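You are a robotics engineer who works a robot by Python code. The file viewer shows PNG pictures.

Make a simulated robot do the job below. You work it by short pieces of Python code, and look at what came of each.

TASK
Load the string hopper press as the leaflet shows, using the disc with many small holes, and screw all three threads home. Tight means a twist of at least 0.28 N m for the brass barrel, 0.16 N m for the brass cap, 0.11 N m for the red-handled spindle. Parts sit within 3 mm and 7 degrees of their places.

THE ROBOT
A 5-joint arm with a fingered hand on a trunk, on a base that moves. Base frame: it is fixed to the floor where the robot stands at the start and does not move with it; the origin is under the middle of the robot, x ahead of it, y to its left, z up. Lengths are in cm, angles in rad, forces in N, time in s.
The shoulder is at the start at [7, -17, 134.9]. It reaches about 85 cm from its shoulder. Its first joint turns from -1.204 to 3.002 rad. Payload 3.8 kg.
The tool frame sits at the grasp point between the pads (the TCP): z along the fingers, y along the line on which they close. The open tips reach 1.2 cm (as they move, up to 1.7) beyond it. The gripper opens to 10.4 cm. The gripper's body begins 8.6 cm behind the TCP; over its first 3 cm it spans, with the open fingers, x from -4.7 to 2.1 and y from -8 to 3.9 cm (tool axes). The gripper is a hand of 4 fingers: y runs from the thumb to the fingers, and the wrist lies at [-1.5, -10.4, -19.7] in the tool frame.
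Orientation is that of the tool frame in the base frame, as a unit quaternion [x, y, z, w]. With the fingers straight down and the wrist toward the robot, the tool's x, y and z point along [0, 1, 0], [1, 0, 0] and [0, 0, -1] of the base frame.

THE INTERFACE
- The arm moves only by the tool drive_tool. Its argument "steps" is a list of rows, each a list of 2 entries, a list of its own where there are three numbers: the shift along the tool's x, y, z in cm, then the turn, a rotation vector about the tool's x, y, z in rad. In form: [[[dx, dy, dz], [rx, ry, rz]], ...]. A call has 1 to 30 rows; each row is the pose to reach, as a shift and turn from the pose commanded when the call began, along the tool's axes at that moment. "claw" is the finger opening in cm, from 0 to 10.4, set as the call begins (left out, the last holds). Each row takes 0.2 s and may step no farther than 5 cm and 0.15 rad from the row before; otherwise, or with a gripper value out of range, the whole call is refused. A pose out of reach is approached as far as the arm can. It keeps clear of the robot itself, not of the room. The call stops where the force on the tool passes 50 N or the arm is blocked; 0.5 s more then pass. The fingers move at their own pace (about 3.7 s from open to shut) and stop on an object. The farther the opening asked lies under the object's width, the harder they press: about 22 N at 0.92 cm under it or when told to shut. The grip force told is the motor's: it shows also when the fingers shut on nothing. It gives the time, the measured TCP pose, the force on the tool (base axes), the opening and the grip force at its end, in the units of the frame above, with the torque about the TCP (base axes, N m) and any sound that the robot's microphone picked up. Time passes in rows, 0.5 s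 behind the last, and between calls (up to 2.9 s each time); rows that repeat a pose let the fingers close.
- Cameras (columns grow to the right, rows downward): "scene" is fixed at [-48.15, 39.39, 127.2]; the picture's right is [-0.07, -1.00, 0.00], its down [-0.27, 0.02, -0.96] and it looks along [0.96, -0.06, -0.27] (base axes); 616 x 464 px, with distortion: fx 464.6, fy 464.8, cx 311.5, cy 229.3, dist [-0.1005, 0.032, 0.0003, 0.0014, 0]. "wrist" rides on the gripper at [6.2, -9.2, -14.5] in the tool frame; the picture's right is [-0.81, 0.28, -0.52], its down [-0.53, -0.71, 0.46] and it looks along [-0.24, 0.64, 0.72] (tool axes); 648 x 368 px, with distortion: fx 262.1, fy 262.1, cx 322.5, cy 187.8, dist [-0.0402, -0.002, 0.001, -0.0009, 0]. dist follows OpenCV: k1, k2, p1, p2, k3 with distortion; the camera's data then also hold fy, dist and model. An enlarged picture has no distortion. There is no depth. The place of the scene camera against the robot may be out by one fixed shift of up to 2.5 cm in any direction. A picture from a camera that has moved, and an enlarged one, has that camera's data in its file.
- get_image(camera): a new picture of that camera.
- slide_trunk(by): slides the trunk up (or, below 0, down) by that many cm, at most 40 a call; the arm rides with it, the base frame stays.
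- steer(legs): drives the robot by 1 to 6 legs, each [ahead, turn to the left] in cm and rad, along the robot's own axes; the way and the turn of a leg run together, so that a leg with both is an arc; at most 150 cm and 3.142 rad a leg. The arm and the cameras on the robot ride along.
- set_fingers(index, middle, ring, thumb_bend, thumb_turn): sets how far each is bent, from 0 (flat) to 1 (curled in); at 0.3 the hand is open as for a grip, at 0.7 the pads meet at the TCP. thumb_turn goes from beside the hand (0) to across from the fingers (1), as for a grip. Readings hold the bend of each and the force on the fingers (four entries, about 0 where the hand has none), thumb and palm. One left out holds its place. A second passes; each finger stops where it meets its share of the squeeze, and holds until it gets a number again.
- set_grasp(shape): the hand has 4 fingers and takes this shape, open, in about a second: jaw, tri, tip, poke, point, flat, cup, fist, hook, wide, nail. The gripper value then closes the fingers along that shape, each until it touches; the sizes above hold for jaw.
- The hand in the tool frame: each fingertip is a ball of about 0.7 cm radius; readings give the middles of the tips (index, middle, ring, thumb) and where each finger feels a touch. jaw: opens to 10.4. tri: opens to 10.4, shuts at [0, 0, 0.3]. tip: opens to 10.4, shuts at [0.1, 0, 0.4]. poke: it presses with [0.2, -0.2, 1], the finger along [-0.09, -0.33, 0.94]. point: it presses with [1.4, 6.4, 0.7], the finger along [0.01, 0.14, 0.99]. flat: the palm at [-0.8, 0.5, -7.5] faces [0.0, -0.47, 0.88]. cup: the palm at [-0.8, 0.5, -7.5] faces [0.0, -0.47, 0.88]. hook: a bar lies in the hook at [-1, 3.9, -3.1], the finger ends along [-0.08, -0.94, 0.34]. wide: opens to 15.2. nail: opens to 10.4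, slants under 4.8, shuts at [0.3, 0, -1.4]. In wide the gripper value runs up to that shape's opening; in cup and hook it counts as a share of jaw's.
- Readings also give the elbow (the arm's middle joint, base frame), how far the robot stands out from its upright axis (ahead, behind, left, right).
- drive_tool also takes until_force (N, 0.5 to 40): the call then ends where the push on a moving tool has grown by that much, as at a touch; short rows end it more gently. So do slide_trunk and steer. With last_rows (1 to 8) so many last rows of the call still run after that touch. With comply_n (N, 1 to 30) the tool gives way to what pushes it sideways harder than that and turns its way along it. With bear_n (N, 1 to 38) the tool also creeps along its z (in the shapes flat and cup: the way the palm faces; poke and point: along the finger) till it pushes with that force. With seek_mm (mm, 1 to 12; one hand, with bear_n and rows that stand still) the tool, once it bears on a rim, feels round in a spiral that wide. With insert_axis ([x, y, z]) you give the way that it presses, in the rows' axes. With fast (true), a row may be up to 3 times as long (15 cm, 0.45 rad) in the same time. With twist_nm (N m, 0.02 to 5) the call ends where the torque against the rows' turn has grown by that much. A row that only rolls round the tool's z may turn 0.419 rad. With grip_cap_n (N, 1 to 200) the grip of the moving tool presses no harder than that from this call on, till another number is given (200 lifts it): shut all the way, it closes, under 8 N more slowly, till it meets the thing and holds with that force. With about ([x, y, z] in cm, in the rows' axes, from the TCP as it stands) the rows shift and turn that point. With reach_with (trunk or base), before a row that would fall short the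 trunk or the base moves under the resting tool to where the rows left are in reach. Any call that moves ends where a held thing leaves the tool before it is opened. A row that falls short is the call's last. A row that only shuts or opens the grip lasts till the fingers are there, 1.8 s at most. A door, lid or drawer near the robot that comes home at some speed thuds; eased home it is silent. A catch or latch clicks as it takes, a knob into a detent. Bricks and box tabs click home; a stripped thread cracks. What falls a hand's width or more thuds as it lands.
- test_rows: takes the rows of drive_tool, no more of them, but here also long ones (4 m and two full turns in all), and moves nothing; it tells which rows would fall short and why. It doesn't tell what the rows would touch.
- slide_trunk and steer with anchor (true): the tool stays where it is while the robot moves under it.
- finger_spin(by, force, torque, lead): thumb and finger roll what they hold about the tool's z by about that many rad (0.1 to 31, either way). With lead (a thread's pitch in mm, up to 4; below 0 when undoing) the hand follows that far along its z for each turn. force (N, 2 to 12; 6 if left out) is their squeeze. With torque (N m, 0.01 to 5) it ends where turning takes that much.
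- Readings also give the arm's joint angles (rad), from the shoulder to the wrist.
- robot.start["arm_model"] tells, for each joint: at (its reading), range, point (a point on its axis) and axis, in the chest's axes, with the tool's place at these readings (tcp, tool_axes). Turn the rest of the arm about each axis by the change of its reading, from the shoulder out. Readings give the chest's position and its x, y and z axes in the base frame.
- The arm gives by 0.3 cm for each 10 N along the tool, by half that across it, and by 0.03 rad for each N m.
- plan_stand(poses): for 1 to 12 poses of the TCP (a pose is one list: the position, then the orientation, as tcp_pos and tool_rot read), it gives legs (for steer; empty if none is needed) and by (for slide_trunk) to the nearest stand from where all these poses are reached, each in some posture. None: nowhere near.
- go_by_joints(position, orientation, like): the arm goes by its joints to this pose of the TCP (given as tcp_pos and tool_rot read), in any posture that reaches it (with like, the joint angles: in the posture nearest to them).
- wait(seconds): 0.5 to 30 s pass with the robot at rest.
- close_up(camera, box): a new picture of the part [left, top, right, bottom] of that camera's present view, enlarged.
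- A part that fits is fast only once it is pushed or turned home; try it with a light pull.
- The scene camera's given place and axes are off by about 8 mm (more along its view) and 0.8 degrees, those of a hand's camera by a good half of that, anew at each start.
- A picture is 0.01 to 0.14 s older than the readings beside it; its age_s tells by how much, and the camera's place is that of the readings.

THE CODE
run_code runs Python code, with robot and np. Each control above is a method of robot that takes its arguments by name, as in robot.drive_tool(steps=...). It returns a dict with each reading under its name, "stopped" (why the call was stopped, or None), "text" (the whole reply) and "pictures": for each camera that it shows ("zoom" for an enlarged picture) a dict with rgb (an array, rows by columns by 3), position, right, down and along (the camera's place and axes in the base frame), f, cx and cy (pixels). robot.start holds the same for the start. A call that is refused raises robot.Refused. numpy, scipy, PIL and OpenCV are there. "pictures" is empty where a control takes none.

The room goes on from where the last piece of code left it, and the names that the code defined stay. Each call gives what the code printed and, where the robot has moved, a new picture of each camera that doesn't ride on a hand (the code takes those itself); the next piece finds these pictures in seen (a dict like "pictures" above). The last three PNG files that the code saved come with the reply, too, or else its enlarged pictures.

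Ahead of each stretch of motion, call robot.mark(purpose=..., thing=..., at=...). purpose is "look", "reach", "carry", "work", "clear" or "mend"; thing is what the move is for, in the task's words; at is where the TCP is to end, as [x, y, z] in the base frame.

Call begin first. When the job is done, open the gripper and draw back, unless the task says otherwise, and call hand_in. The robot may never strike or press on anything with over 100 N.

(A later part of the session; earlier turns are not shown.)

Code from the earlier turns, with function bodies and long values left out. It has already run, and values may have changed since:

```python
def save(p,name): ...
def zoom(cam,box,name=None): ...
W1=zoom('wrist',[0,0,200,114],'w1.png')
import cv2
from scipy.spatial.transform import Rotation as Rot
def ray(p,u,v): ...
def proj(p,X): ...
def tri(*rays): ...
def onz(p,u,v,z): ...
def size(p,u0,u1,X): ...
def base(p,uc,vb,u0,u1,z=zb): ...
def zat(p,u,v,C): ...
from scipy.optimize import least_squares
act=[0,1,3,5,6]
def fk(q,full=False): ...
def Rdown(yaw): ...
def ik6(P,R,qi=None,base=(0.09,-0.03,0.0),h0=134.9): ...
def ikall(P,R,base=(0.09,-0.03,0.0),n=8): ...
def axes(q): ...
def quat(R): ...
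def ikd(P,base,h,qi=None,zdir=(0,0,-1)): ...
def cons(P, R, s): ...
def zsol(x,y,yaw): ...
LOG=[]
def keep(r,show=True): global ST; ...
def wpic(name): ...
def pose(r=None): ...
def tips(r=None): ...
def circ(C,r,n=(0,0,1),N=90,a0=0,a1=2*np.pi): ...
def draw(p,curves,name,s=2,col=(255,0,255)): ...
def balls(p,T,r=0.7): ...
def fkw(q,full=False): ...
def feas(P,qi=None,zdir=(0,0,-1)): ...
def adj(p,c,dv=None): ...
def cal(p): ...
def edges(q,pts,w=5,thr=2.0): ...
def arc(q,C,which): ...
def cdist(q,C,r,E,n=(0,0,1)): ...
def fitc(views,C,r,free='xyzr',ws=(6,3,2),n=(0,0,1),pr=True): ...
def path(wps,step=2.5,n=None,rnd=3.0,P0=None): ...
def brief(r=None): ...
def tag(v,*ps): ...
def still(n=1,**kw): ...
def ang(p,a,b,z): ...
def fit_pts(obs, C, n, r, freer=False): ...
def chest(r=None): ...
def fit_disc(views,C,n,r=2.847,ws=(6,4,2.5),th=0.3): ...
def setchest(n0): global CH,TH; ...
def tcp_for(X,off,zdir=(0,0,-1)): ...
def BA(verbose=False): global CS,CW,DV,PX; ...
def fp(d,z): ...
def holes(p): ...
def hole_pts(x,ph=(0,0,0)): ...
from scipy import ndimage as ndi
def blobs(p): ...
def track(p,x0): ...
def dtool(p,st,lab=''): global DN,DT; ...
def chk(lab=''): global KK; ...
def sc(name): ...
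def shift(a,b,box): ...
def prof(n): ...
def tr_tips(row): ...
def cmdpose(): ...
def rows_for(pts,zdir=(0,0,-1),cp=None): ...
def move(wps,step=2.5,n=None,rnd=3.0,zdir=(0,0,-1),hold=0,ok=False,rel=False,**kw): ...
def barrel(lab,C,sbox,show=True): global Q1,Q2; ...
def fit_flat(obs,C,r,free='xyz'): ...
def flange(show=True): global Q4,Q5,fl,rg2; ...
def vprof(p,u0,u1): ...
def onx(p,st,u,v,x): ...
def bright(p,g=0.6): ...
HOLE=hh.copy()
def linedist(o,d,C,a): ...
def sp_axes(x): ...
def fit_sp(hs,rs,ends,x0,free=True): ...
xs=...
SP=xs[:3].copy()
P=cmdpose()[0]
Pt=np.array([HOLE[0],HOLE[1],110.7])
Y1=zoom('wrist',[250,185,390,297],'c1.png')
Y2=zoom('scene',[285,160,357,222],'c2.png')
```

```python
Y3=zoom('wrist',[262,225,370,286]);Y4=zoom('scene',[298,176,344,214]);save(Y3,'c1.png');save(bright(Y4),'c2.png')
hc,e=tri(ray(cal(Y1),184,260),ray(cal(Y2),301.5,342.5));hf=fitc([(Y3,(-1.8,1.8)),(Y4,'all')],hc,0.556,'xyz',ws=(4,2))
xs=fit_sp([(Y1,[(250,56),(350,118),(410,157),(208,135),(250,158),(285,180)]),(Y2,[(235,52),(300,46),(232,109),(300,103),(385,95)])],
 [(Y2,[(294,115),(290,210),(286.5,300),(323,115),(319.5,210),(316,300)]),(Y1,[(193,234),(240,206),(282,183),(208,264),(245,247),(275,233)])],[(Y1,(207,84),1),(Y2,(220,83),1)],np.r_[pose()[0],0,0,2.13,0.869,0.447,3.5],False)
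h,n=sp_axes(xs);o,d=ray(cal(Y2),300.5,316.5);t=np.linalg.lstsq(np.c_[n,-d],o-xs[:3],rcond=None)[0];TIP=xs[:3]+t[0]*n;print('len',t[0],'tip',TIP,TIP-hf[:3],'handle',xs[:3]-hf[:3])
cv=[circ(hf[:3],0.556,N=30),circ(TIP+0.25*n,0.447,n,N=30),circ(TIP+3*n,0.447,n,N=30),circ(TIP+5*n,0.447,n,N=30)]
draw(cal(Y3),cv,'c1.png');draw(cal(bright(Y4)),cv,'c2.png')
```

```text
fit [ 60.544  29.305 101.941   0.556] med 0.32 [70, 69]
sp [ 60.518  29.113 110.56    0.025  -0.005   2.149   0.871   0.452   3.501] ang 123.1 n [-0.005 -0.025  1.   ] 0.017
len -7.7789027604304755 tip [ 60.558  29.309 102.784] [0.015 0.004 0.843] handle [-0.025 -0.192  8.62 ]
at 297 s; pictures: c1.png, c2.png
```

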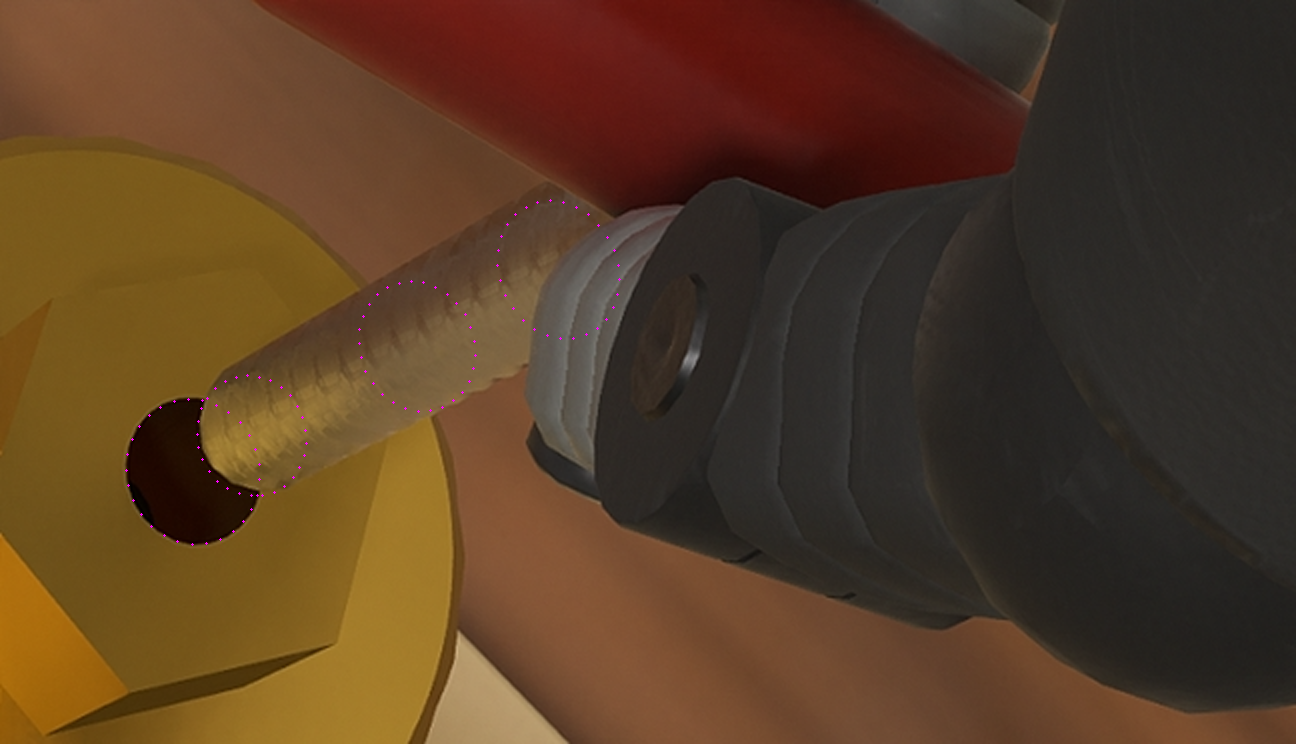

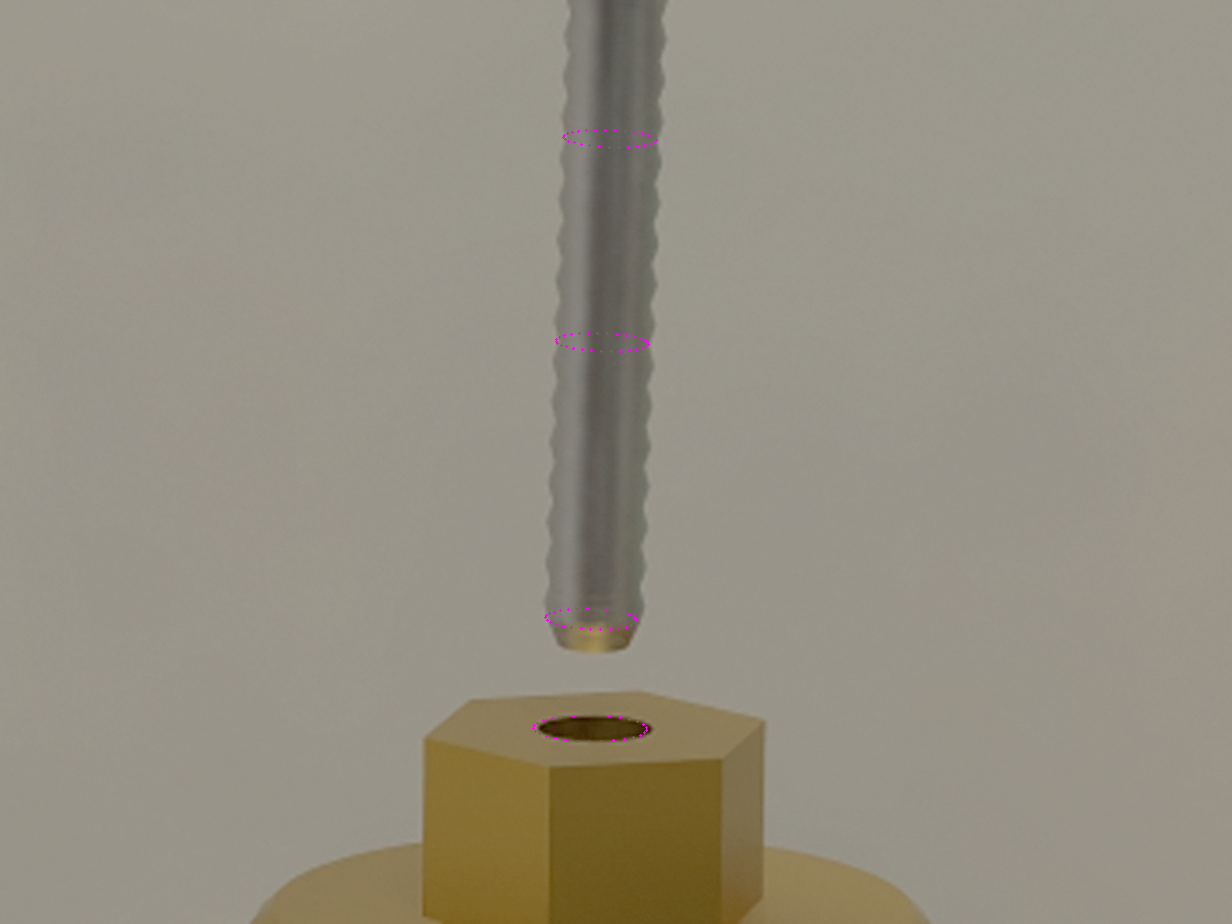

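```python
HOLE=hf[:3].copy();Z0=pose()[0][2]
r=move([[0,0,-1.0],[0.02,0.17,-1.7],[0.02,0.19,-3.8]],rel=True,n=13,rnd=0.2,until_force=3,ok=True)
Y1=zoom('wrist',[250,185,390,297],'c1.png');Y2b=zoom('scene',[285,160,357,222],'c2.png');print(shift(Y2,Y2b,[205,50,300,115])/(Y2['f']/110.5),Z0-pose()[0][2])
```

```text
13 rows
t 298.8 stopped stopped in row 8: the force on the tool changed by as much as was asked; the commanded pose now lies on the row's line, as far along as the tool got P [ 60.6   29.35 108.63] z [-0.002  0.001 -1.   ] yaw 0.569 F [-1.1, -1.6, -0.7] T [-0.02, 0.03, -0.01]
grip_width: 1.43 | grasp_force: 7.1 | shape: tri | bend: [0.65, 0.65, 1.0, 0.65, 1.0] | finger forces: [3.4, 2.6, 0.1, 0.0, 7.0, 0.1] | fingertips: [[0.88, 1.32, 0.45], [-0.94, 1.39, 0.43], [-2.43, -0.36, -6.48], [0.04, -1.51, 0.32]] | touch: [[0.96, 0.86, 0.26], [-0.89, 0.76, 0.36], -, [0.01, -0.87, 0.28]] | joint angles: [0.716, 0.133, 0.0, 1.599, 0.0, -1.682, 0.168] | joints allow a turn about the tool's z of: [0.0, 0.0] | stopped in row 8: the force on the tool changed by as much as was asked; the commanded pose now lies on the row's line, as far along as the tool got
[-0.152  1.954] 2.1200000000000045
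at 299 s; pictures: scene, c1.png, c2.png
```

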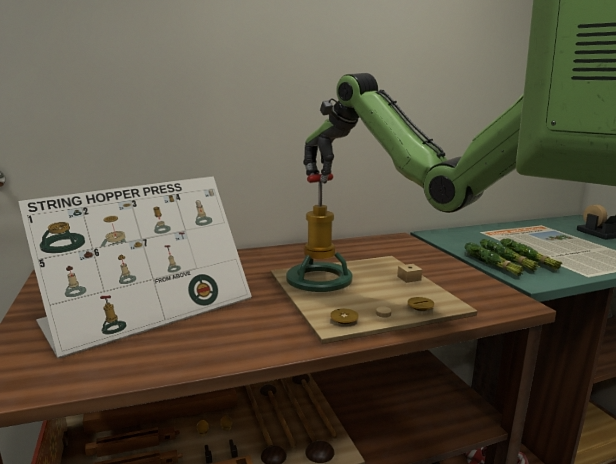

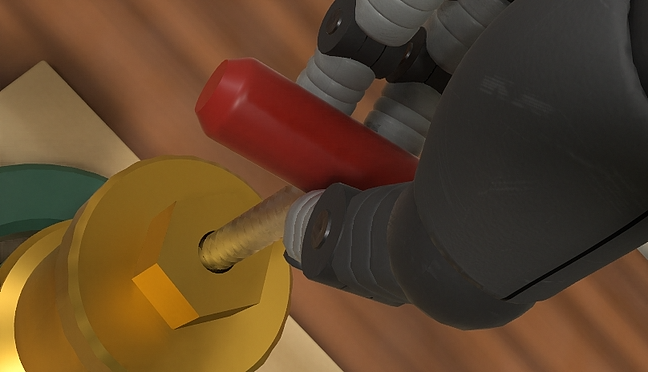

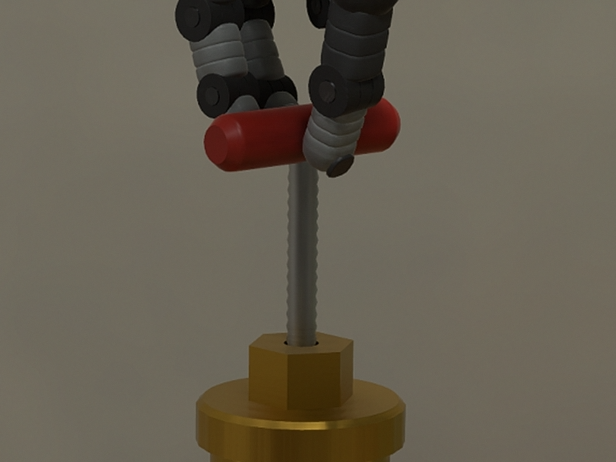

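```python
robot.mark(purpose='work',thing='red-handled spindle',at=pose()[0].tolist())
r=keep(robot.finger_spin(by=0.5,force=7,lead=4,torque=0.13),False);brief()
Y1=zoom('wrist',[250,185,390,297],'c1.png');Y2c=zoom('scene',[285,160,357,222],'c2.png')
```

```text
t 303.8 stopped None P [ 60.52  29.4  108.76] z [-0.004  0.002 -1.   ] yaw 0.569 F [-0.4, 0.1, -1.0] T [-0.01, 0.04, 0.01]
grip_width: 2.34 | grasp_force: 0.1 | shape: tri | bend: [0.62, 0.61, 0.98, 0.6, 1.0] | finger forces: [0.1, 0.0, 0.0, 0.0, 0.1, 0.0] | fingertips: [[1.34, 1.61, 0.33], [-1.05, 1.98, 0.28], [-2.48, -0.64, -5.94], [-0.16, -2.01, 0.17]] | joint angles: [0.716, 0.131, 0.0, 1.599, 0.0, -1.681, 0.168] | fingers rolled: 0.489 | strokes: 2
at 304 s; pictures: scene, c1.png, c2.png
```

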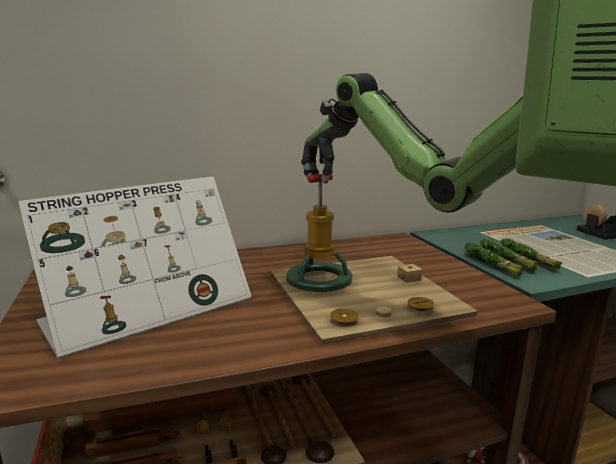

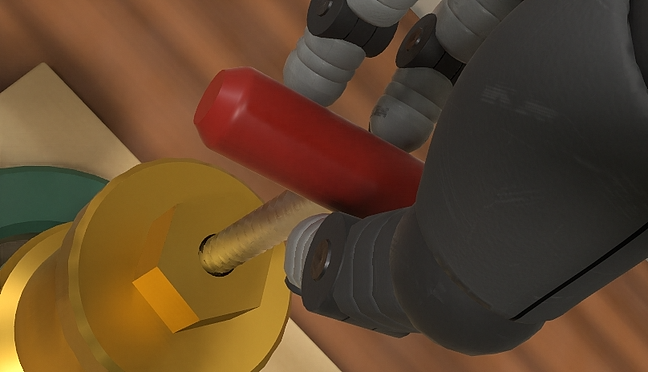

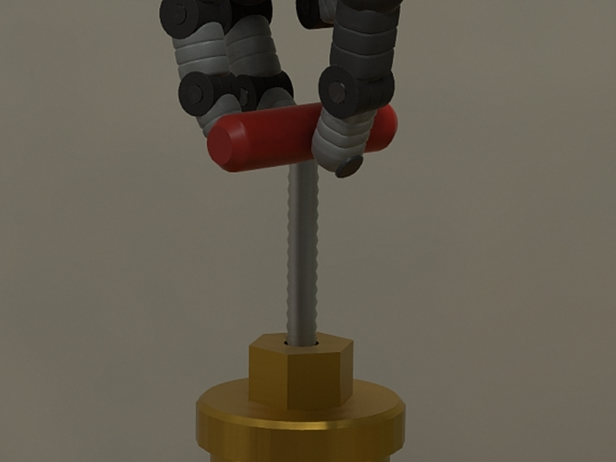

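```python
xs=fit_sp([(Y1,[(252,69),(340,117),(415,160),(206,150),(280,185),(345,216)]),(Y2c,[(235,112),(300,105),(232,171),(300,161),(380,151)])],
 [(Y2c,[(289,175),(288,250),(287,330),(318,175),(317,250),(316,330)]),(Y1,[(208,240),(250,212),(285,191),(225,271),(260,251),(285,238)])],[(Y1,(207,99),1),(Y2c,(221,145),1)],np.r_[pose()[0],0,0,2.2,0.869,0.447,3.5],False)
AX0=np.array([60.57,29.27,0]);PEGOFF=np.array([1.4,6.3,0.0])
for a in np.radians(np.arange(0,360,45)):
    X=AX0+[2.9*np.cos(a),2.9*np.sin(a),108.4];P,q=tcp_for(X,PEGOFF);print(np.degrees(a).round(),P,q[act])
print(tcp_for(AX0+[2.9,-0.4,111.5],PEGOFF))
```

```text
sp [ 60.678  29.261 108.673  -0.003   0.03    2.234   0.872   0.451   3.501] ang 128.0 n [0.03  0.003 1.   ] 0.015
0.0 [ 58.56   25.081 108.4  ] [ 0.607  0.181  1.797 -1.781  0.249]
45.0 [ 57.982  26.833 108.4  ] [ 0.625  0.144  1.768 -1.762  0.195]
90.0 [ 56.182  27.438 108.4  ] [ 0.606  0.112  1.812 -1.781  0.154]
135.0 [ 54.216  26.512 108.4  ] [ 0.563  0.102  1.902 -1.826  0.144]
180.0 [ 53.209  24.606 108.4  ] [ 0.52   0.122  1.986 -1.871  0.177]
225.0 [ 53.751  22.87  108.4  ] [ 0.503  0.163  2.014 -1.891  0.239]
270.0 [ 55.552  22.311 108.4  ] [ 0.521  0.197  1.97  -1.874  0.287]
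315.0 [ 57.555  23.221 108.4  ] [ 0.564  0.204  1.88  -1.828  0.288]
(array([ 58.509,  24.742, 111.5  ]), array([ 0.666,  0.188,  0.   ,  1.824,  0.   , -1.869,  0.247]))
at 304 s; pictures: none, as the robot has not moved
```

```python
AX0=np.array([60.6,29.27,0]);RHO=2.9
def pegpos(a,z): return tcp_for(AX0+[RHO*np.cos(a),RHO*np.sin(a),z],PEGOFF)[0]
a_peg=np.radians(128-180+33+17)
Pt=pegpos(a_peg,111.6);P=pose()[0]
robot.mark(purpose='reach',thing='red-handled spindle',at=pegpos(a_peg,108.5).tolist())
r=move([[P[0],P[1],111.6],Pt],n=6,rnd=1.0)
r=keep(robot.set_grasp(shape='point'),False);brief();print(tips())
Y1=zoom('wrist',[250,130,430,270],'c1.png');Y2c=zoom('scene',[280,135,380,215],'c2.png');STY=ST
```

```text
6 rows
t 305.5 stopped None P [ 58.63  25.08 111.72] z [ 0.001 -0.003 -1.   ] yaw 0.486 F [0.6, -0.2, -0.6] T [0.01, -0.01, 0.0]
grip_width: 2.55 | grasp_force: 0.1 | shape: tri | bend: [0.59, 0.6, 0.95, 0.6, 1.0] | finger forces: [0.1, 0.0, 0.0, 0.1, 0.0, 0.1] | fingertips: [[0.94, 1.96, 0.44], [-0.91, 2.02, 0.46], [-2.44, -0.68, -5.63], [0.06, -2.15, 0.33]] | joint angles: [0.674, 0.183, 0.0, 1.819, 0.0, -1.868, 0.236] | joints allow a turn about the tool's z of: [0.0, 0.0]
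t 307.1 stopped None P [ 58.66  25.09 111.73] z [ 0.001 -0.003 -1.   ] yaw 0.486 F [-0.2, 0.8, 0.1] T [0.03, 0.05, -0.04]
grip_width: 0.01 | grasp_force: 0.0 | shape: point | bend: [0.26, 0.97, 0.97, 0.99, 0.6] | finger forces: [0.0, 0.0, 0.0, 0.0, 0.0, 0.0] | fingertips: [[1.42, 6.69, -0.19], [-0.99, -0.79, -5.21], [-2.47, -0.96, -5.86], [1.86, 3.35, -2.76]] | joint angles: [0.675, 0.183, 0.0, 1.817, 0.0, -1.868, 0.236]
[[ 63.913  29.47  111.912]
 [ 58.42   23.86  116.943]
 [ 58.96   22.474 117.597]
 [ 60.752  28.307 114.483]]
at 307 s; pictures: scene, c1.png, c2.png
```

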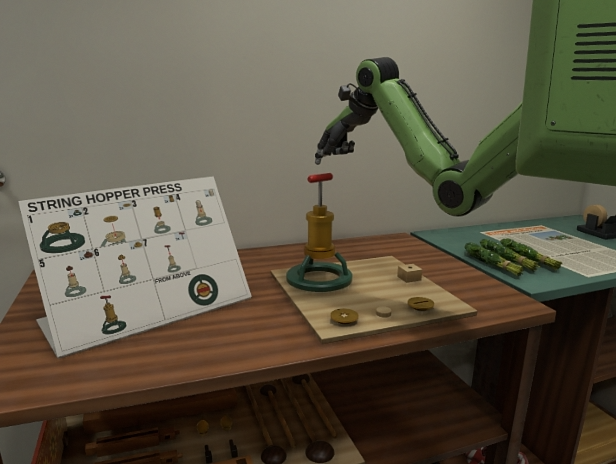

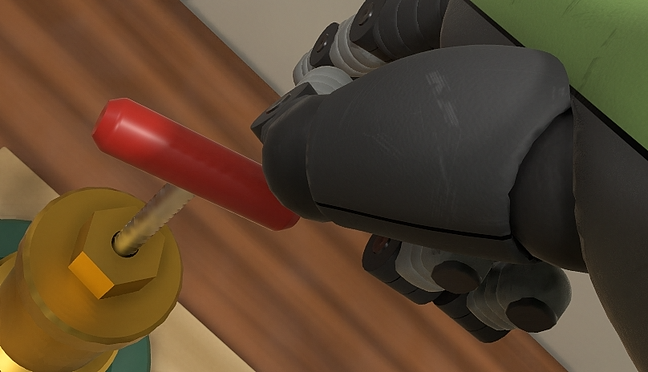

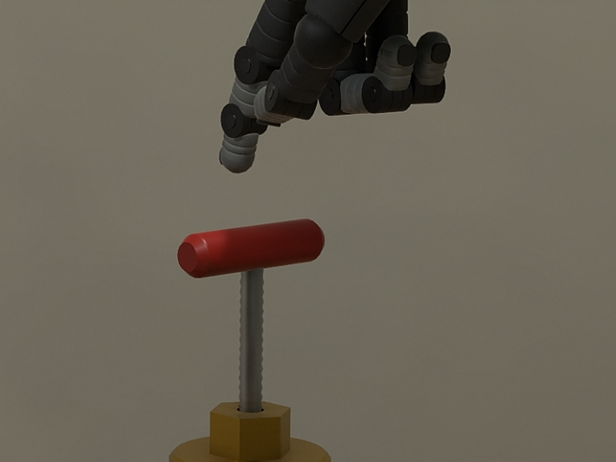

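```python
PEGOFF=np.array([1.42,6.62,-0.15])
def redmask(p):
    im=p['rgb'].astype(float);return (im[...,0]>1.9*im[...,1]+5)&(im[...,0]>1.7*im[...,2])&(im[...,0]>30)
def handle(z0,a0,name='c2.png'):
    p=zoom('scene',[290,158,354,214]);q=cal(p);m=ndi.binary_fill_holes(ndi.binary_closing(redmask(p),iterations=3))
    def render(z,a,dy):
        h=np.array([np.cos(a),np.sin(a),0]);C=AX0+[0,dy,z];e=np.array([-h[1],h[0],0]);t=np.linspace(0,2*np.pi,40)
        ring=np.outer(np.cos(t),e)+np.outer(np.sin(t),[0,0,1]);X=np.concatenate([C+s*h+r_*ring for s,r_ in ((3.5,.55),(3.15,.87),(-3.15,.87),(-3.5,.55))])
        hull=cv2.convexHull((proj(q,X)*16).astype(np.int32));im=np.zeros(m.shape,np.uint8);cv2.fillConvexPoly(im,hull,255,cv2.LINE_AA,4);return im/255.,X
    from scipy.optimize import minimize
    cost=lambda x:(lambda R_:(R_*(1-m)).sum()*0.4+((1-R_)*m).sum())(render(*x)[0])
    g=min([(z0+dz,a0+da,0) for dz in np.arange(-.5,.51,.1) for da in np.arange(-1.5,1.51,.15)],key=cost)
    s=minimize(cost,g,method='Nelder-Mead',options=dict(initial_simplex=np.array(g)+np.r_[np.zeros((1,3)),np.eye(3)*0.06],xatol=2e-3,fatol=1))
    draw(cal(bright(p)),[render(*s.x)[1]],name,s=1.3);print('>> handle z %.3f ang %.1f dy %.2f'%(s.x[0],np.degrees(s.x[1])%180,s.x[2]));return s.x
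hz,ha,_=handle(108.65,np.radians(128),'c0.png');HZ0=hz
robot.mark(purpose='work',thing='red-handled spindle',at=pegpos(a_peg,hz-0.5).tolist())
def crank(da,n,z0,lead=0.4,pre=[],**kw):
    global a_peg
    aa=a_peg-da*np.arange(1,n+1)/n
    pts=list(pre)+[pegpos(a,z0-lead*(a_peg-a)/2/np.pi) for a in aa];rows,qs=rows_for(pts)
    t=robot.test_rows(steps=rows)['text'];assert t.startswith('every row'),t
    r=keep(robot.drive_tool(steps=rows,**kw),False);brief()
    T=tips()[0]-AX0;print('>> peg',T,np.hypot(T[0],T[1]).round(2),np.degrees(np.arctan2(T[1],T[0])).round(1))
    a_peg=np.arctan2(T[1],T[0]) if r['stopped'] else aa[-1];return r
pre=path([pegpos(a_peg,hz-0.15)],n=4,P0=cmdpose()[0])
r=crank(2*np.pi,18,hz-0.15,pre=pre,until_force=3)
hz,ha,_=handle(hz-0.35,a_peg-0.57)
```

```text
>> handle z 108.696 ang 127.6 dy 0.01
t 315.4 stopped None P [ 58.33  24.66 108.12] z [ 0.  0. -1.] yaw 0.484 F [0.0, 1.8, 0.4] T [0.04, -0.02, 0.05]
grip_width: 0.01 | grasp_force: 0.0 | shape: point | bend: [0.28, 1.0, 1.0, 0.99, 0.88] | finger forces: [1.0, 0.0, 0.0, 0.0, 0.0, 0.1] | fingertips: [[1.26, 6.41, 0.05], [-0.98, -0.69, -5.72], [-2.51, -0.93, -6.27], [1.72, 3.07, -2.77]] | touch: [[1.09, 5.75, -0.29], -, -, -] | joint angles: [0.59, 0.183, 0.0, 1.817, 0.0, -1.782, 0.253] | joints allow a turn about the tool's z of: [0.0, 0.0]
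>> peg [  2.817  -0.511 108.07 ] 2.86 -10.3
>> handle z 108.313 ang 140.0 dy -0.00
at 315 s; pictures: scene, c0.png, c2.png
```

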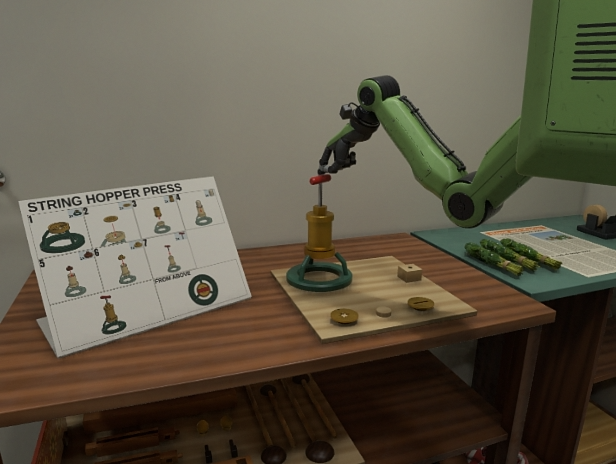

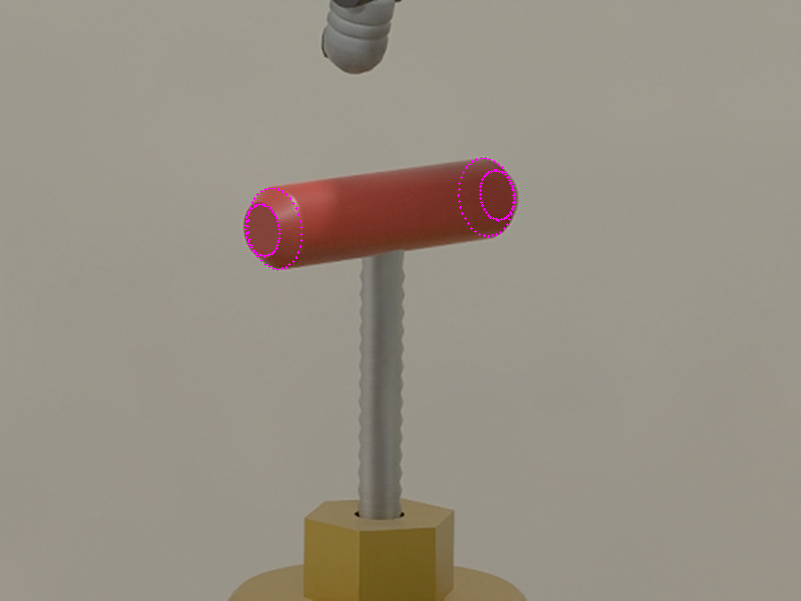

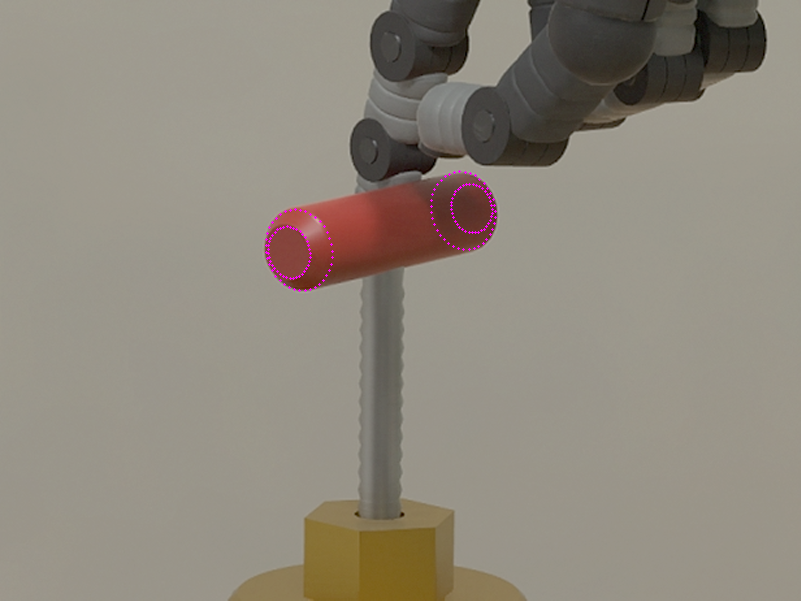

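```python
PEGOFF=np.array([1.32,6.45,0.0])
r=crank(2*np.pi*1.6,29,hz-0.15,until_force=3)
hz,ha,_=handle(tips()[0][2]+0.2,a_peg-0.57)
if not r['stopped']:
    r=crank(2*np.pi*1.2,26,hz-0.15,until_force=3)
    hz,ha,_=handle(tips()[0][2]+0.2,a_peg-0.57)
print(HZ0-hz)
```

```text
t 326.4 stopped None P [ 53.97  26.28 107.61] z [ 0.002  0.004 -1.   ] yaw 0.624 F [-0.3, -0.5, 0.1] T [-0.02, 0.04, 0.0]
grip_width: 9.6 | grasp_force: 0.1 | shape: point | bend: [0.3, 1.0, 1.0, 0.99, 0.88] | finger forces: [0.6, 0.1, 0.1, 0.0, 0.0, 0.0] | fingertips: [[1.35, 6.2, -0.01], [-0.98, -0.69, -5.72], [-2.51, -0.93, -6.27], [1.72, 3.07, -2.77]] | touch: [[1.06, 6.92, -0.01], -, -, -] | joint angles: [0.534, 0.101, 0.0, 1.915, 0.0, -1.808, 0.145] | joints allow a turn about the tool's z of: [0.0, 0.0]
>> peg [ -2.386   1.727 107.645] 2.95 144.1
>> handle z 107.679 ang 112.5 dy -0.00
t 334.9 stopped None P [ 56.83  27.39 107.1 ] z [-0.003 -0.001 -1.   ] yaw 0.59 F [-0.8, -0.2, -1.2] T [0.03, 0.02, 0.03]
grip_width: 9.6 | grasp_force: 0.0 | shape: point | bend: [0.3, 1.0, 1.0, 0.99, 0.88] | finger forces: [0.6, 0.1, 0.1, 0.0, 0.0, 0.1] | fingertips: [[1.35, 6.03, 0.08], [-0.98, -0.69, -5.72], [-2.51, -0.93, -6.27], [1.72, 3.07, -2.77]] | touch: [[0.77, 6.14, -0.08], -, -, -] | joint angles: [0.588, 0.12, 0.0, 1.784, 0.0, -1.738, 0.168] | joints allow a turn about the tool's z of: [0.0, 0.0]
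>> peg [  0.49    2.596 107.005] 2.64 79.3
>> handle z 107.020 ang 34.4 dy -0.49
1.6760632021279065
at 335 s; pictures: scene, c2.png
```

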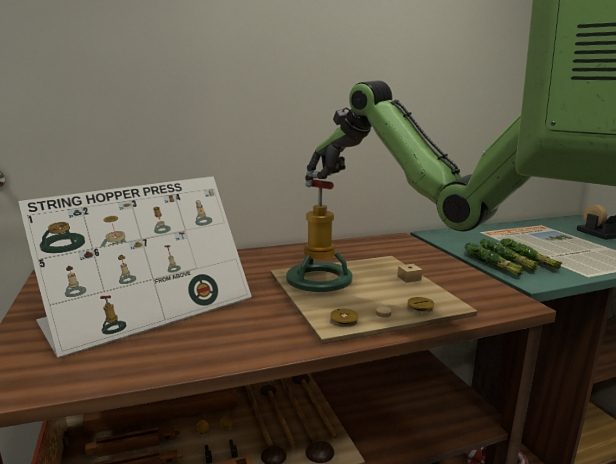

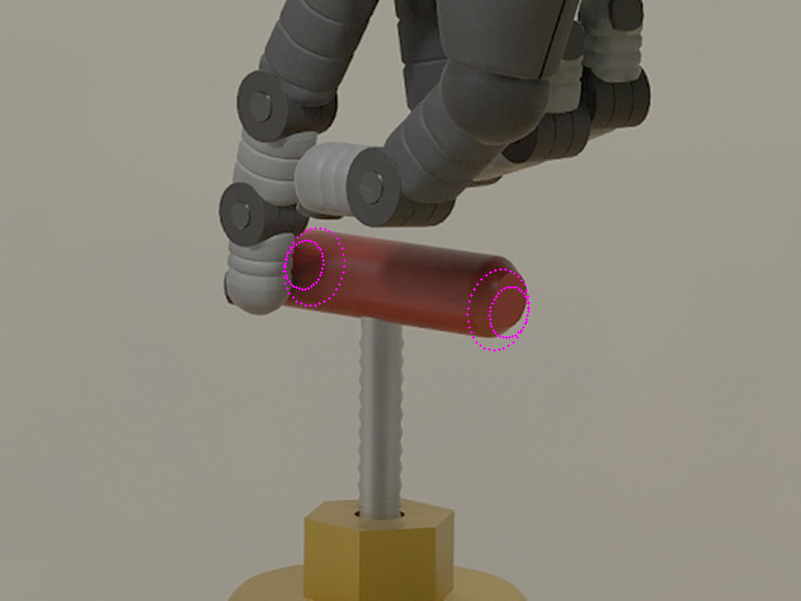

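```python
PEGOFF=np.array([1.35,6.15,0.05]);hz=107.2
def handle(z0,a0,name='c2.png'):
    global HP_
    p=zoom('scene',[290,158,354,214]);HP_=p;q=cal(p);m=ndi.binary_fill_holes(ndi.binary_closing(redmask(p),iterations=3))
    def render(z,a):
        h=np.array([np.cos(a),np.sin(a),0]);C=AX0+[0,0,z];e=np.array([-h[1],h[0],0]);t=np.linspace(0,2*np.pi,40)
        ring=np.outer(np.cos(t),e)+np.outer(np.sin(t),[0,0,1]);X=np.concatenate([C+s*h+r_*ring for s,r_ in ((3.5,.55),(3.15,.87),(-3.15,.87),(-3.5,.55))])
        hull=cv2.convexHull((proj(q,X)*16).astype(np.int32));im=np.zeros(m.shape,np.uint8);cv2.fillConvexPoly(im,hull,255,cv2.LINE_AA,4);return im/255.,X
    from scipy.optimize import minimize
    cost=lambda x:(lambda R_:(R_*(1-m)).sum()*0.3+((1-R_)*m).sum())(render(*x)[0])
    g=min([(z0+dz,a0+da) for dz in np.arange(-.5,.51,.1) for da in np.arange(-1.5,1.51,.15)],key=cost)
    s=minimize(cost,g,method='Nelder-Mead',options=dict(initial_simplex=np.array(g)+np.r_[np.zeros((1,2)),np.eye(2)*0.06],xatol=1e-3,fatol=1))
    draw(cal(bright(p)),[render(*s.x)[1]],name,s=1.3);print('>> handle z %.3f ang %.1f'%(s.x[0],np.degrees(s.x[1])%180));return s.x
hz,ha=handle(hz,a_peg-0.5)
for i in range(2):
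    r=crank(np.pi*1.1,28,hz-0.15,until_force=2.5)
    hz,ha=handle(tips()[0][2]+0.2,a_peg-0.5)
    if r['stopped'] or ST['finger forces'][0]>2: break
Y1=zoom('wrist',[250,130,430,270],'c1.png');print(HZ0-hz)
```

```text
>> handle z 107.183 ang 46.2
t 338.1 stopped stopped in row 14: the force on the tool changed by as much as was asked; the commanded pose now lies on the row's line, as far along as the tool got P [ 58.64  24.61 107.09] z [ 0.  0. -1.] yaw 0.474 F [1.9, 2.0, 0.7] T [0.01, 0.01, -0.01]
grip_width: 0.0 | grasp_force: 0.0 | shape: point | bend: [0.29, 1.0, 1.0, 0.99, 0.88] | finger forces: [2.2, 0.0, 0.0, 0.0, 0.0, 0.1] | fingertips: [[1.43, 6.17, 0.04], [-0.98, -0.69, -5.72], [-2.51, -0.93, -6.27], [1.72, 3.07, -2.77]] | touch: [[1.16, 5.75, -0.04], -, -, -] | joint angles: [0.574, 0.188, 0.0, 1.799, 0.0, -1.754, 0.267] | joints allow a turn about the tool's z of: [0.0, 0.0] | stopped in row 14: the force on the tool changed by as much as was asked; the commanded pose now lies on the row's line, as far along as the tool got
>> peg [  2.876  -0.571 107.05 ] 2.93 -11.2
>> handle z 107.123 ang 143.5
1.5729702939191554
at 338 s; pictures: scene, c2.png, c1.png
```

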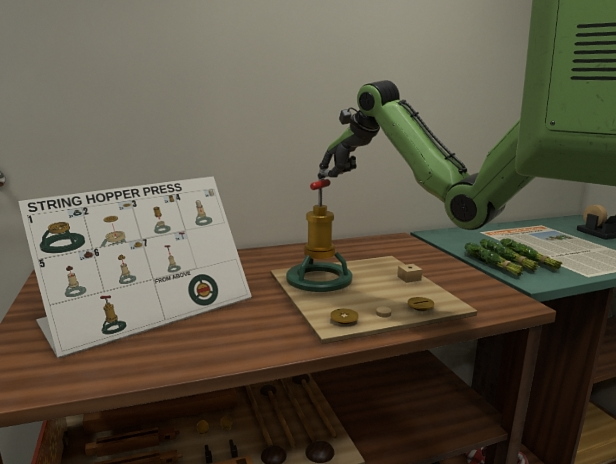

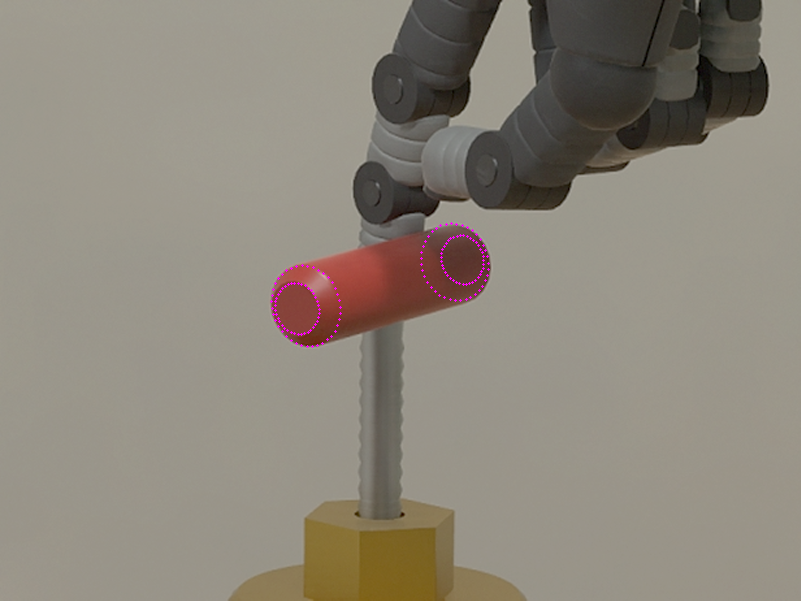

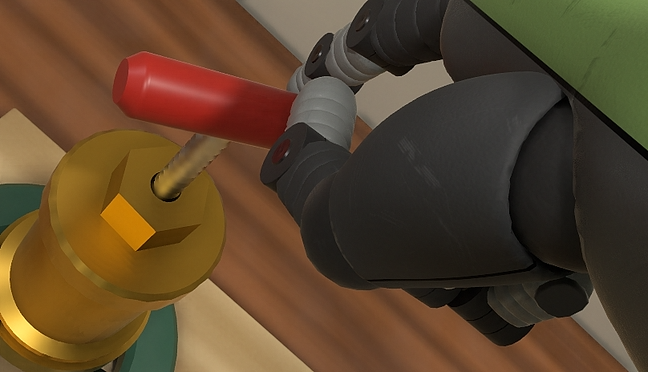

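```python
REF=zoom('scene',[290,195,350,295])
def twist():
    P,R=pose();t=ST['touch'][0];h=np.array([np.cos(ha),np.sin(ha),0])
    lev=abs((tips()[0]-AX0)@h);p=zoom('scene',[290,195,350,295])
    print('>> lever %.2f force %.1f twist %.3f'%(lev,ST['finger forces'][0],lev*ST['finger forces'][0]/100),'cap shift',shift(REF,p,[235,45,380,130]),'base',shift(REF,p,[160,330,450,440]))
    return lev*ST['finger forces'][0]/100
save(REF,'c0.png');twist()
Pc,Rc=cmdpose();T=Pc+Rc@PEGOFF-AX0;a_peg=np.arctan2(T[1],T[0])
r=crank(np.radians(9),3,hz-0.12)
hz,ha=handle(hz,ha);tw=twist()
```

```text
>> lever 2.65 force 2.2 twist 0.058 cap shift [-0.001  0.009] base [-0.002  0.   ]
t 339.0 stopped None P [ 58.51  24.55 107.03] z [ 0.  0. -1.] yaw 0.474 F [2.3, 3.1, 0.3] T [0.0, 0.05, 0.05]
grip_width: 0.0 | grasp_force: 0.0 | shape: point | bend: [0.28, 1.0, 1.0, 0.99, 0.88] | finger forces: [3.7, 0.0, 0.0, 0.0, 0.0, 0.1] | fingertips: [[1.4, 6.41, -0.1], [-0.98, -0.69, -5.72], [-2.51, -0.93, -6.27], [1.72, 3.07, -2.77]] | touch: [[1.24, 5.89, -0.14], -, -, -] | joint angles: [0.567, 0.19, 0.0, 1.813, 0.0, -1.759, 0.269] | joints allow a turn about the tool's z of: [0.0, 0.0]
>> peg [  2.974  -0.548 107.13 ] 3.02 -10.4
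>> handle z 107.121 ang 142.8
>> lever 2.70 force 3.7 twist 0.100 cap shift [0.027 0.027] base [0.023 0.003]
at 339 s; pictures: scene, c0.png, c2.png
```

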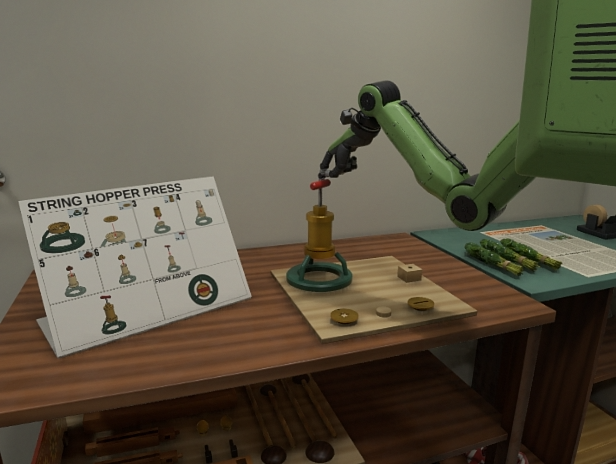

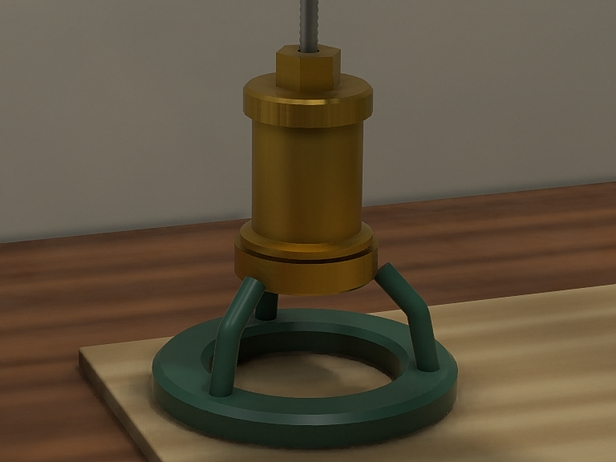

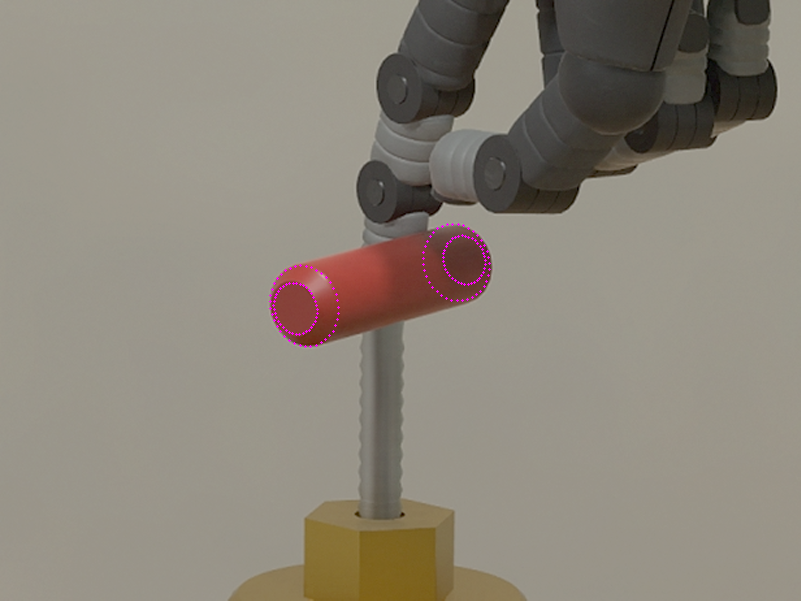

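```python
nrm=np.array([-np.sin(ha),np.cos(ha),0]);nrm*=-np.sign((tips()[0]-AX0)@nrm);print(nrm)
r=move([nrm*0.55+[0,0,-0.12]],rel=True,n=3)
hz,ha=handle(hz,ha);tw=twist()
```

```text
[-0.605 -0.796 -0.   ]
3 rows
t 340.1 stopped None P [ 58.12  24.01 106.9 ] z [ 0.004  0.002 -1.   ] yaw 0.468 F [4.0, 5.2, 1.5] T [0.01, 0.0, 0.06]
grip_width: 0.0 | grasp_force: 0.1 | shape: point | bend: [0.27, 1.0, 1.0, 0.99, 0.88] | finger forces: [6.8, 0.0, 0.0, 0.1, 0.0, 0.0] | fingertips: [[1.37, 6.51, -0.1], [-0.98, -0.69, -5.72], [-2.51, -0.93, -6.27], [1.72, 3.07, -2.77]] | touch: [[1.33, 6.07, -0.29], -, -, -] | joint angles: [0.55, 0.194, 0.0, 1.84, 0.0, -1.765, 0.278] | joints allow a turn about the tool's z of: [0.0, 0.0]
>> handle z 107.096 ang 133.8
>> lever 2.67 force 6.8 twist 0.182 cap shift [0.094 0.051] base [0.079 0.011]
at 340 s; pictures: scene, c2.png
```

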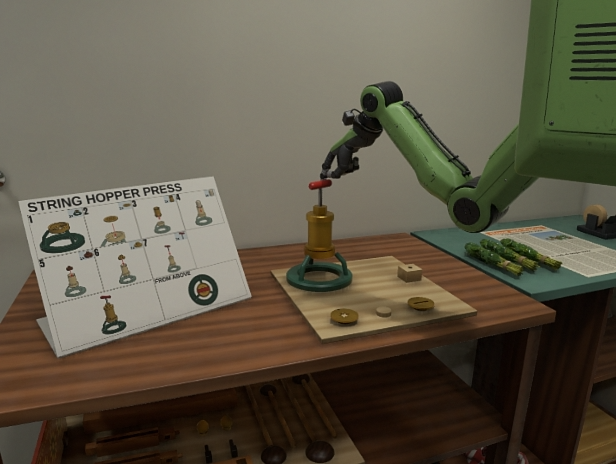

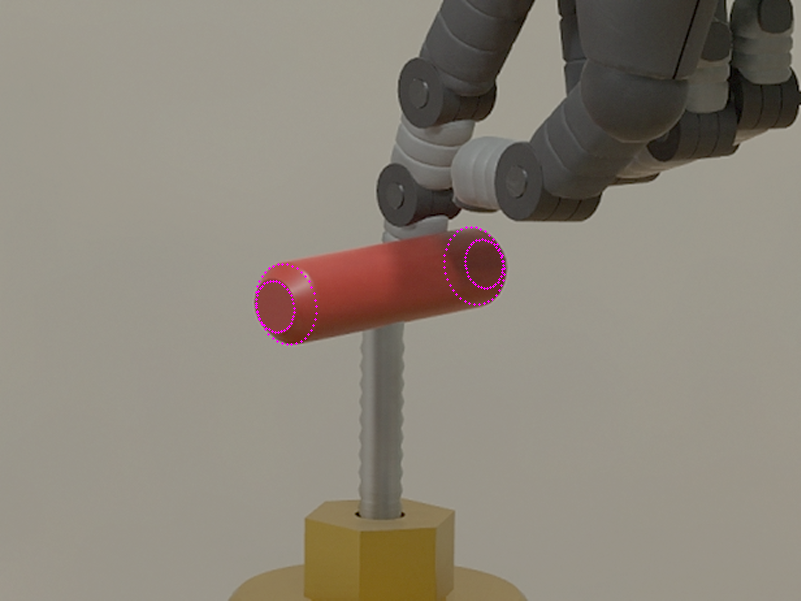

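```python
P=cmdpose()[0];E=np.array([49.5,13.5,105.0])
robot.mark(purpose='clear',thing='red-handled spindle',at=E.tolist())
A=P-nrm*1.5
r=move([A,A+[0,0,3.3],[55.5,19.5,109.6],E],n=14,rnd=0.7)
r=keep(robot.set_grasp(shape='jaw'),False);brief()
hz,ha=handle(hz,ha,'c0.png')
FIN=zoom('scene',[255,165,395,300],'c1.png');Q5=zoom('scene',[295,225,347,264]);print(vprof(Q5,280,305))
X2=zoom('scene',[293,187,347,230]);print(vprof(X2,295,320))
zoom('scene',[85,262,235,345],'c2.png')
print([ (r['clock'],l) for r in LOG for l in r['text'].split('\n') if any(w in l.lower() for w in ('sound','heard','thud','crack','click'))])
```

```text
14 rows
t 343.4 stopped None P [ 49.48  13.44 105.09] z [ 0.002 -0.001 -1.   ] yaw 0.297 F [0.6, -0.2, 0.0] T [0.01, -0.01, -0.03]
grip_width: 0.0 | grasp_force: 0.2 | shape: point | bend: [0.29, 1.0, 1.0, 0.99, 0.88] | finger forces: [0.0, 0.0, 0.0, 0.0, 0.0, 0.0] | fingertips: [[1.35, 6.34, -0.04], [-0.98, -0.69, -5.72], [-2.51, -0.93, -6.27], [1.72, 3.07, -2.77]] | joint angles: [0.216, 0.312, 0.0, 2.318, 0.0, -1.967, 0.517] | joints allow a turn about the tool's z of: [0.0, 0.0]
t 344.3 stopped None P [ 49.48  13.47 105.08] z [ 0.002 -0.001 -1.   ] yaw 0.297 F [-0.1, -0.8, 1.0] T [0.01, 0.03, -0.01]
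grip_width: 9.62 | grasp_force: 0.1 | shape: jaw | bend: [0.31, 0.33, 0.35, 0.33, 0.97] | finger forces: [0.0, 0.0, 0.0, 0.1, 0.0, 0.0] | fingertips: [[0.58, 5.82, 0.31], [-1.09, 5.42, 0.49], [-2.72, 5.18, 0.14], [0.12, -5.27, 0.37]] | joint angles: [0.218, 0.311, 0.0, 2.318, 0.0, -1.967, 0.515]
>> handle z 107.099 ang 133.3
[(269.9, 43), (291.4, 48), (310.5, 21), (317.1, 8), (322.1, 9), (398.0, 2), (404.0, 6), (435.7, 13)]
[(14.1, 5), (17.8, 7), (196.7, 2), (200.2, 2), (205.9, 3), (209.3, 21), (215.0, 3), (219.8, 17), (299.9, 7), (318.0, 75), (329.4, 81), (383.3, 7), (403.2, 2), (406.1, 2)]
[]
at 349 s; pictures: scene, c0.png, c1.png, c2.png
```

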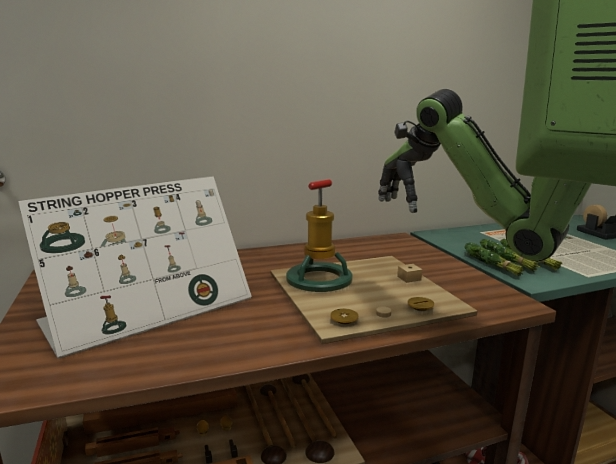

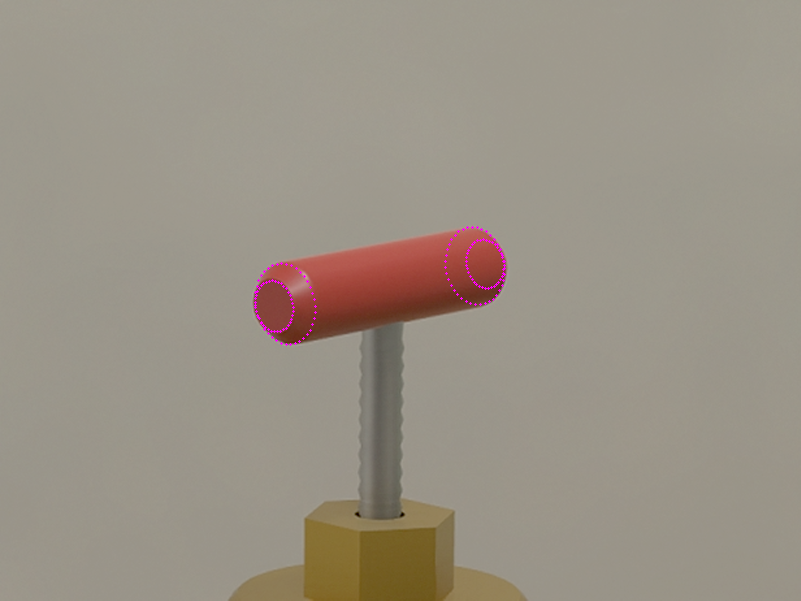

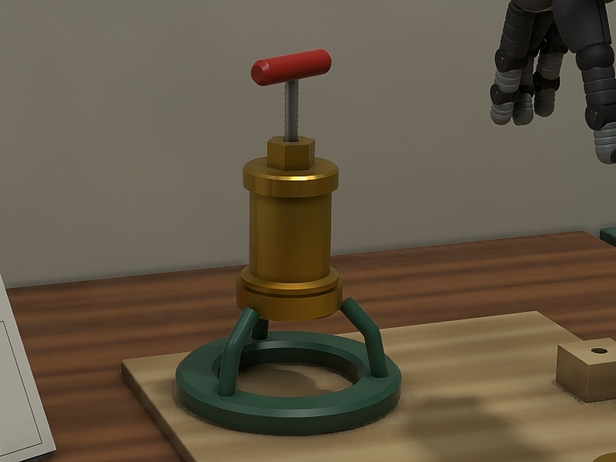

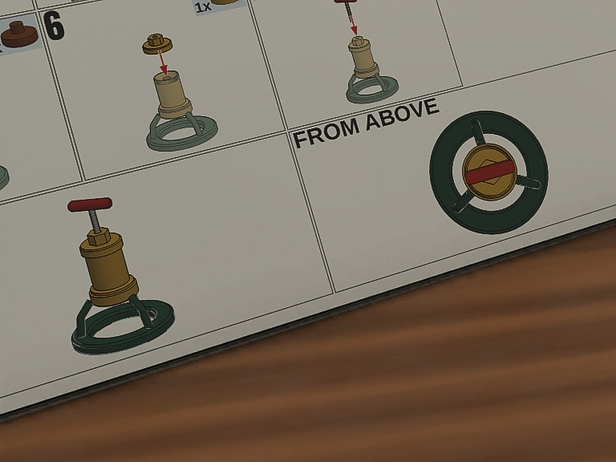

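Request:
hand_in()

```text
Handed in.
```

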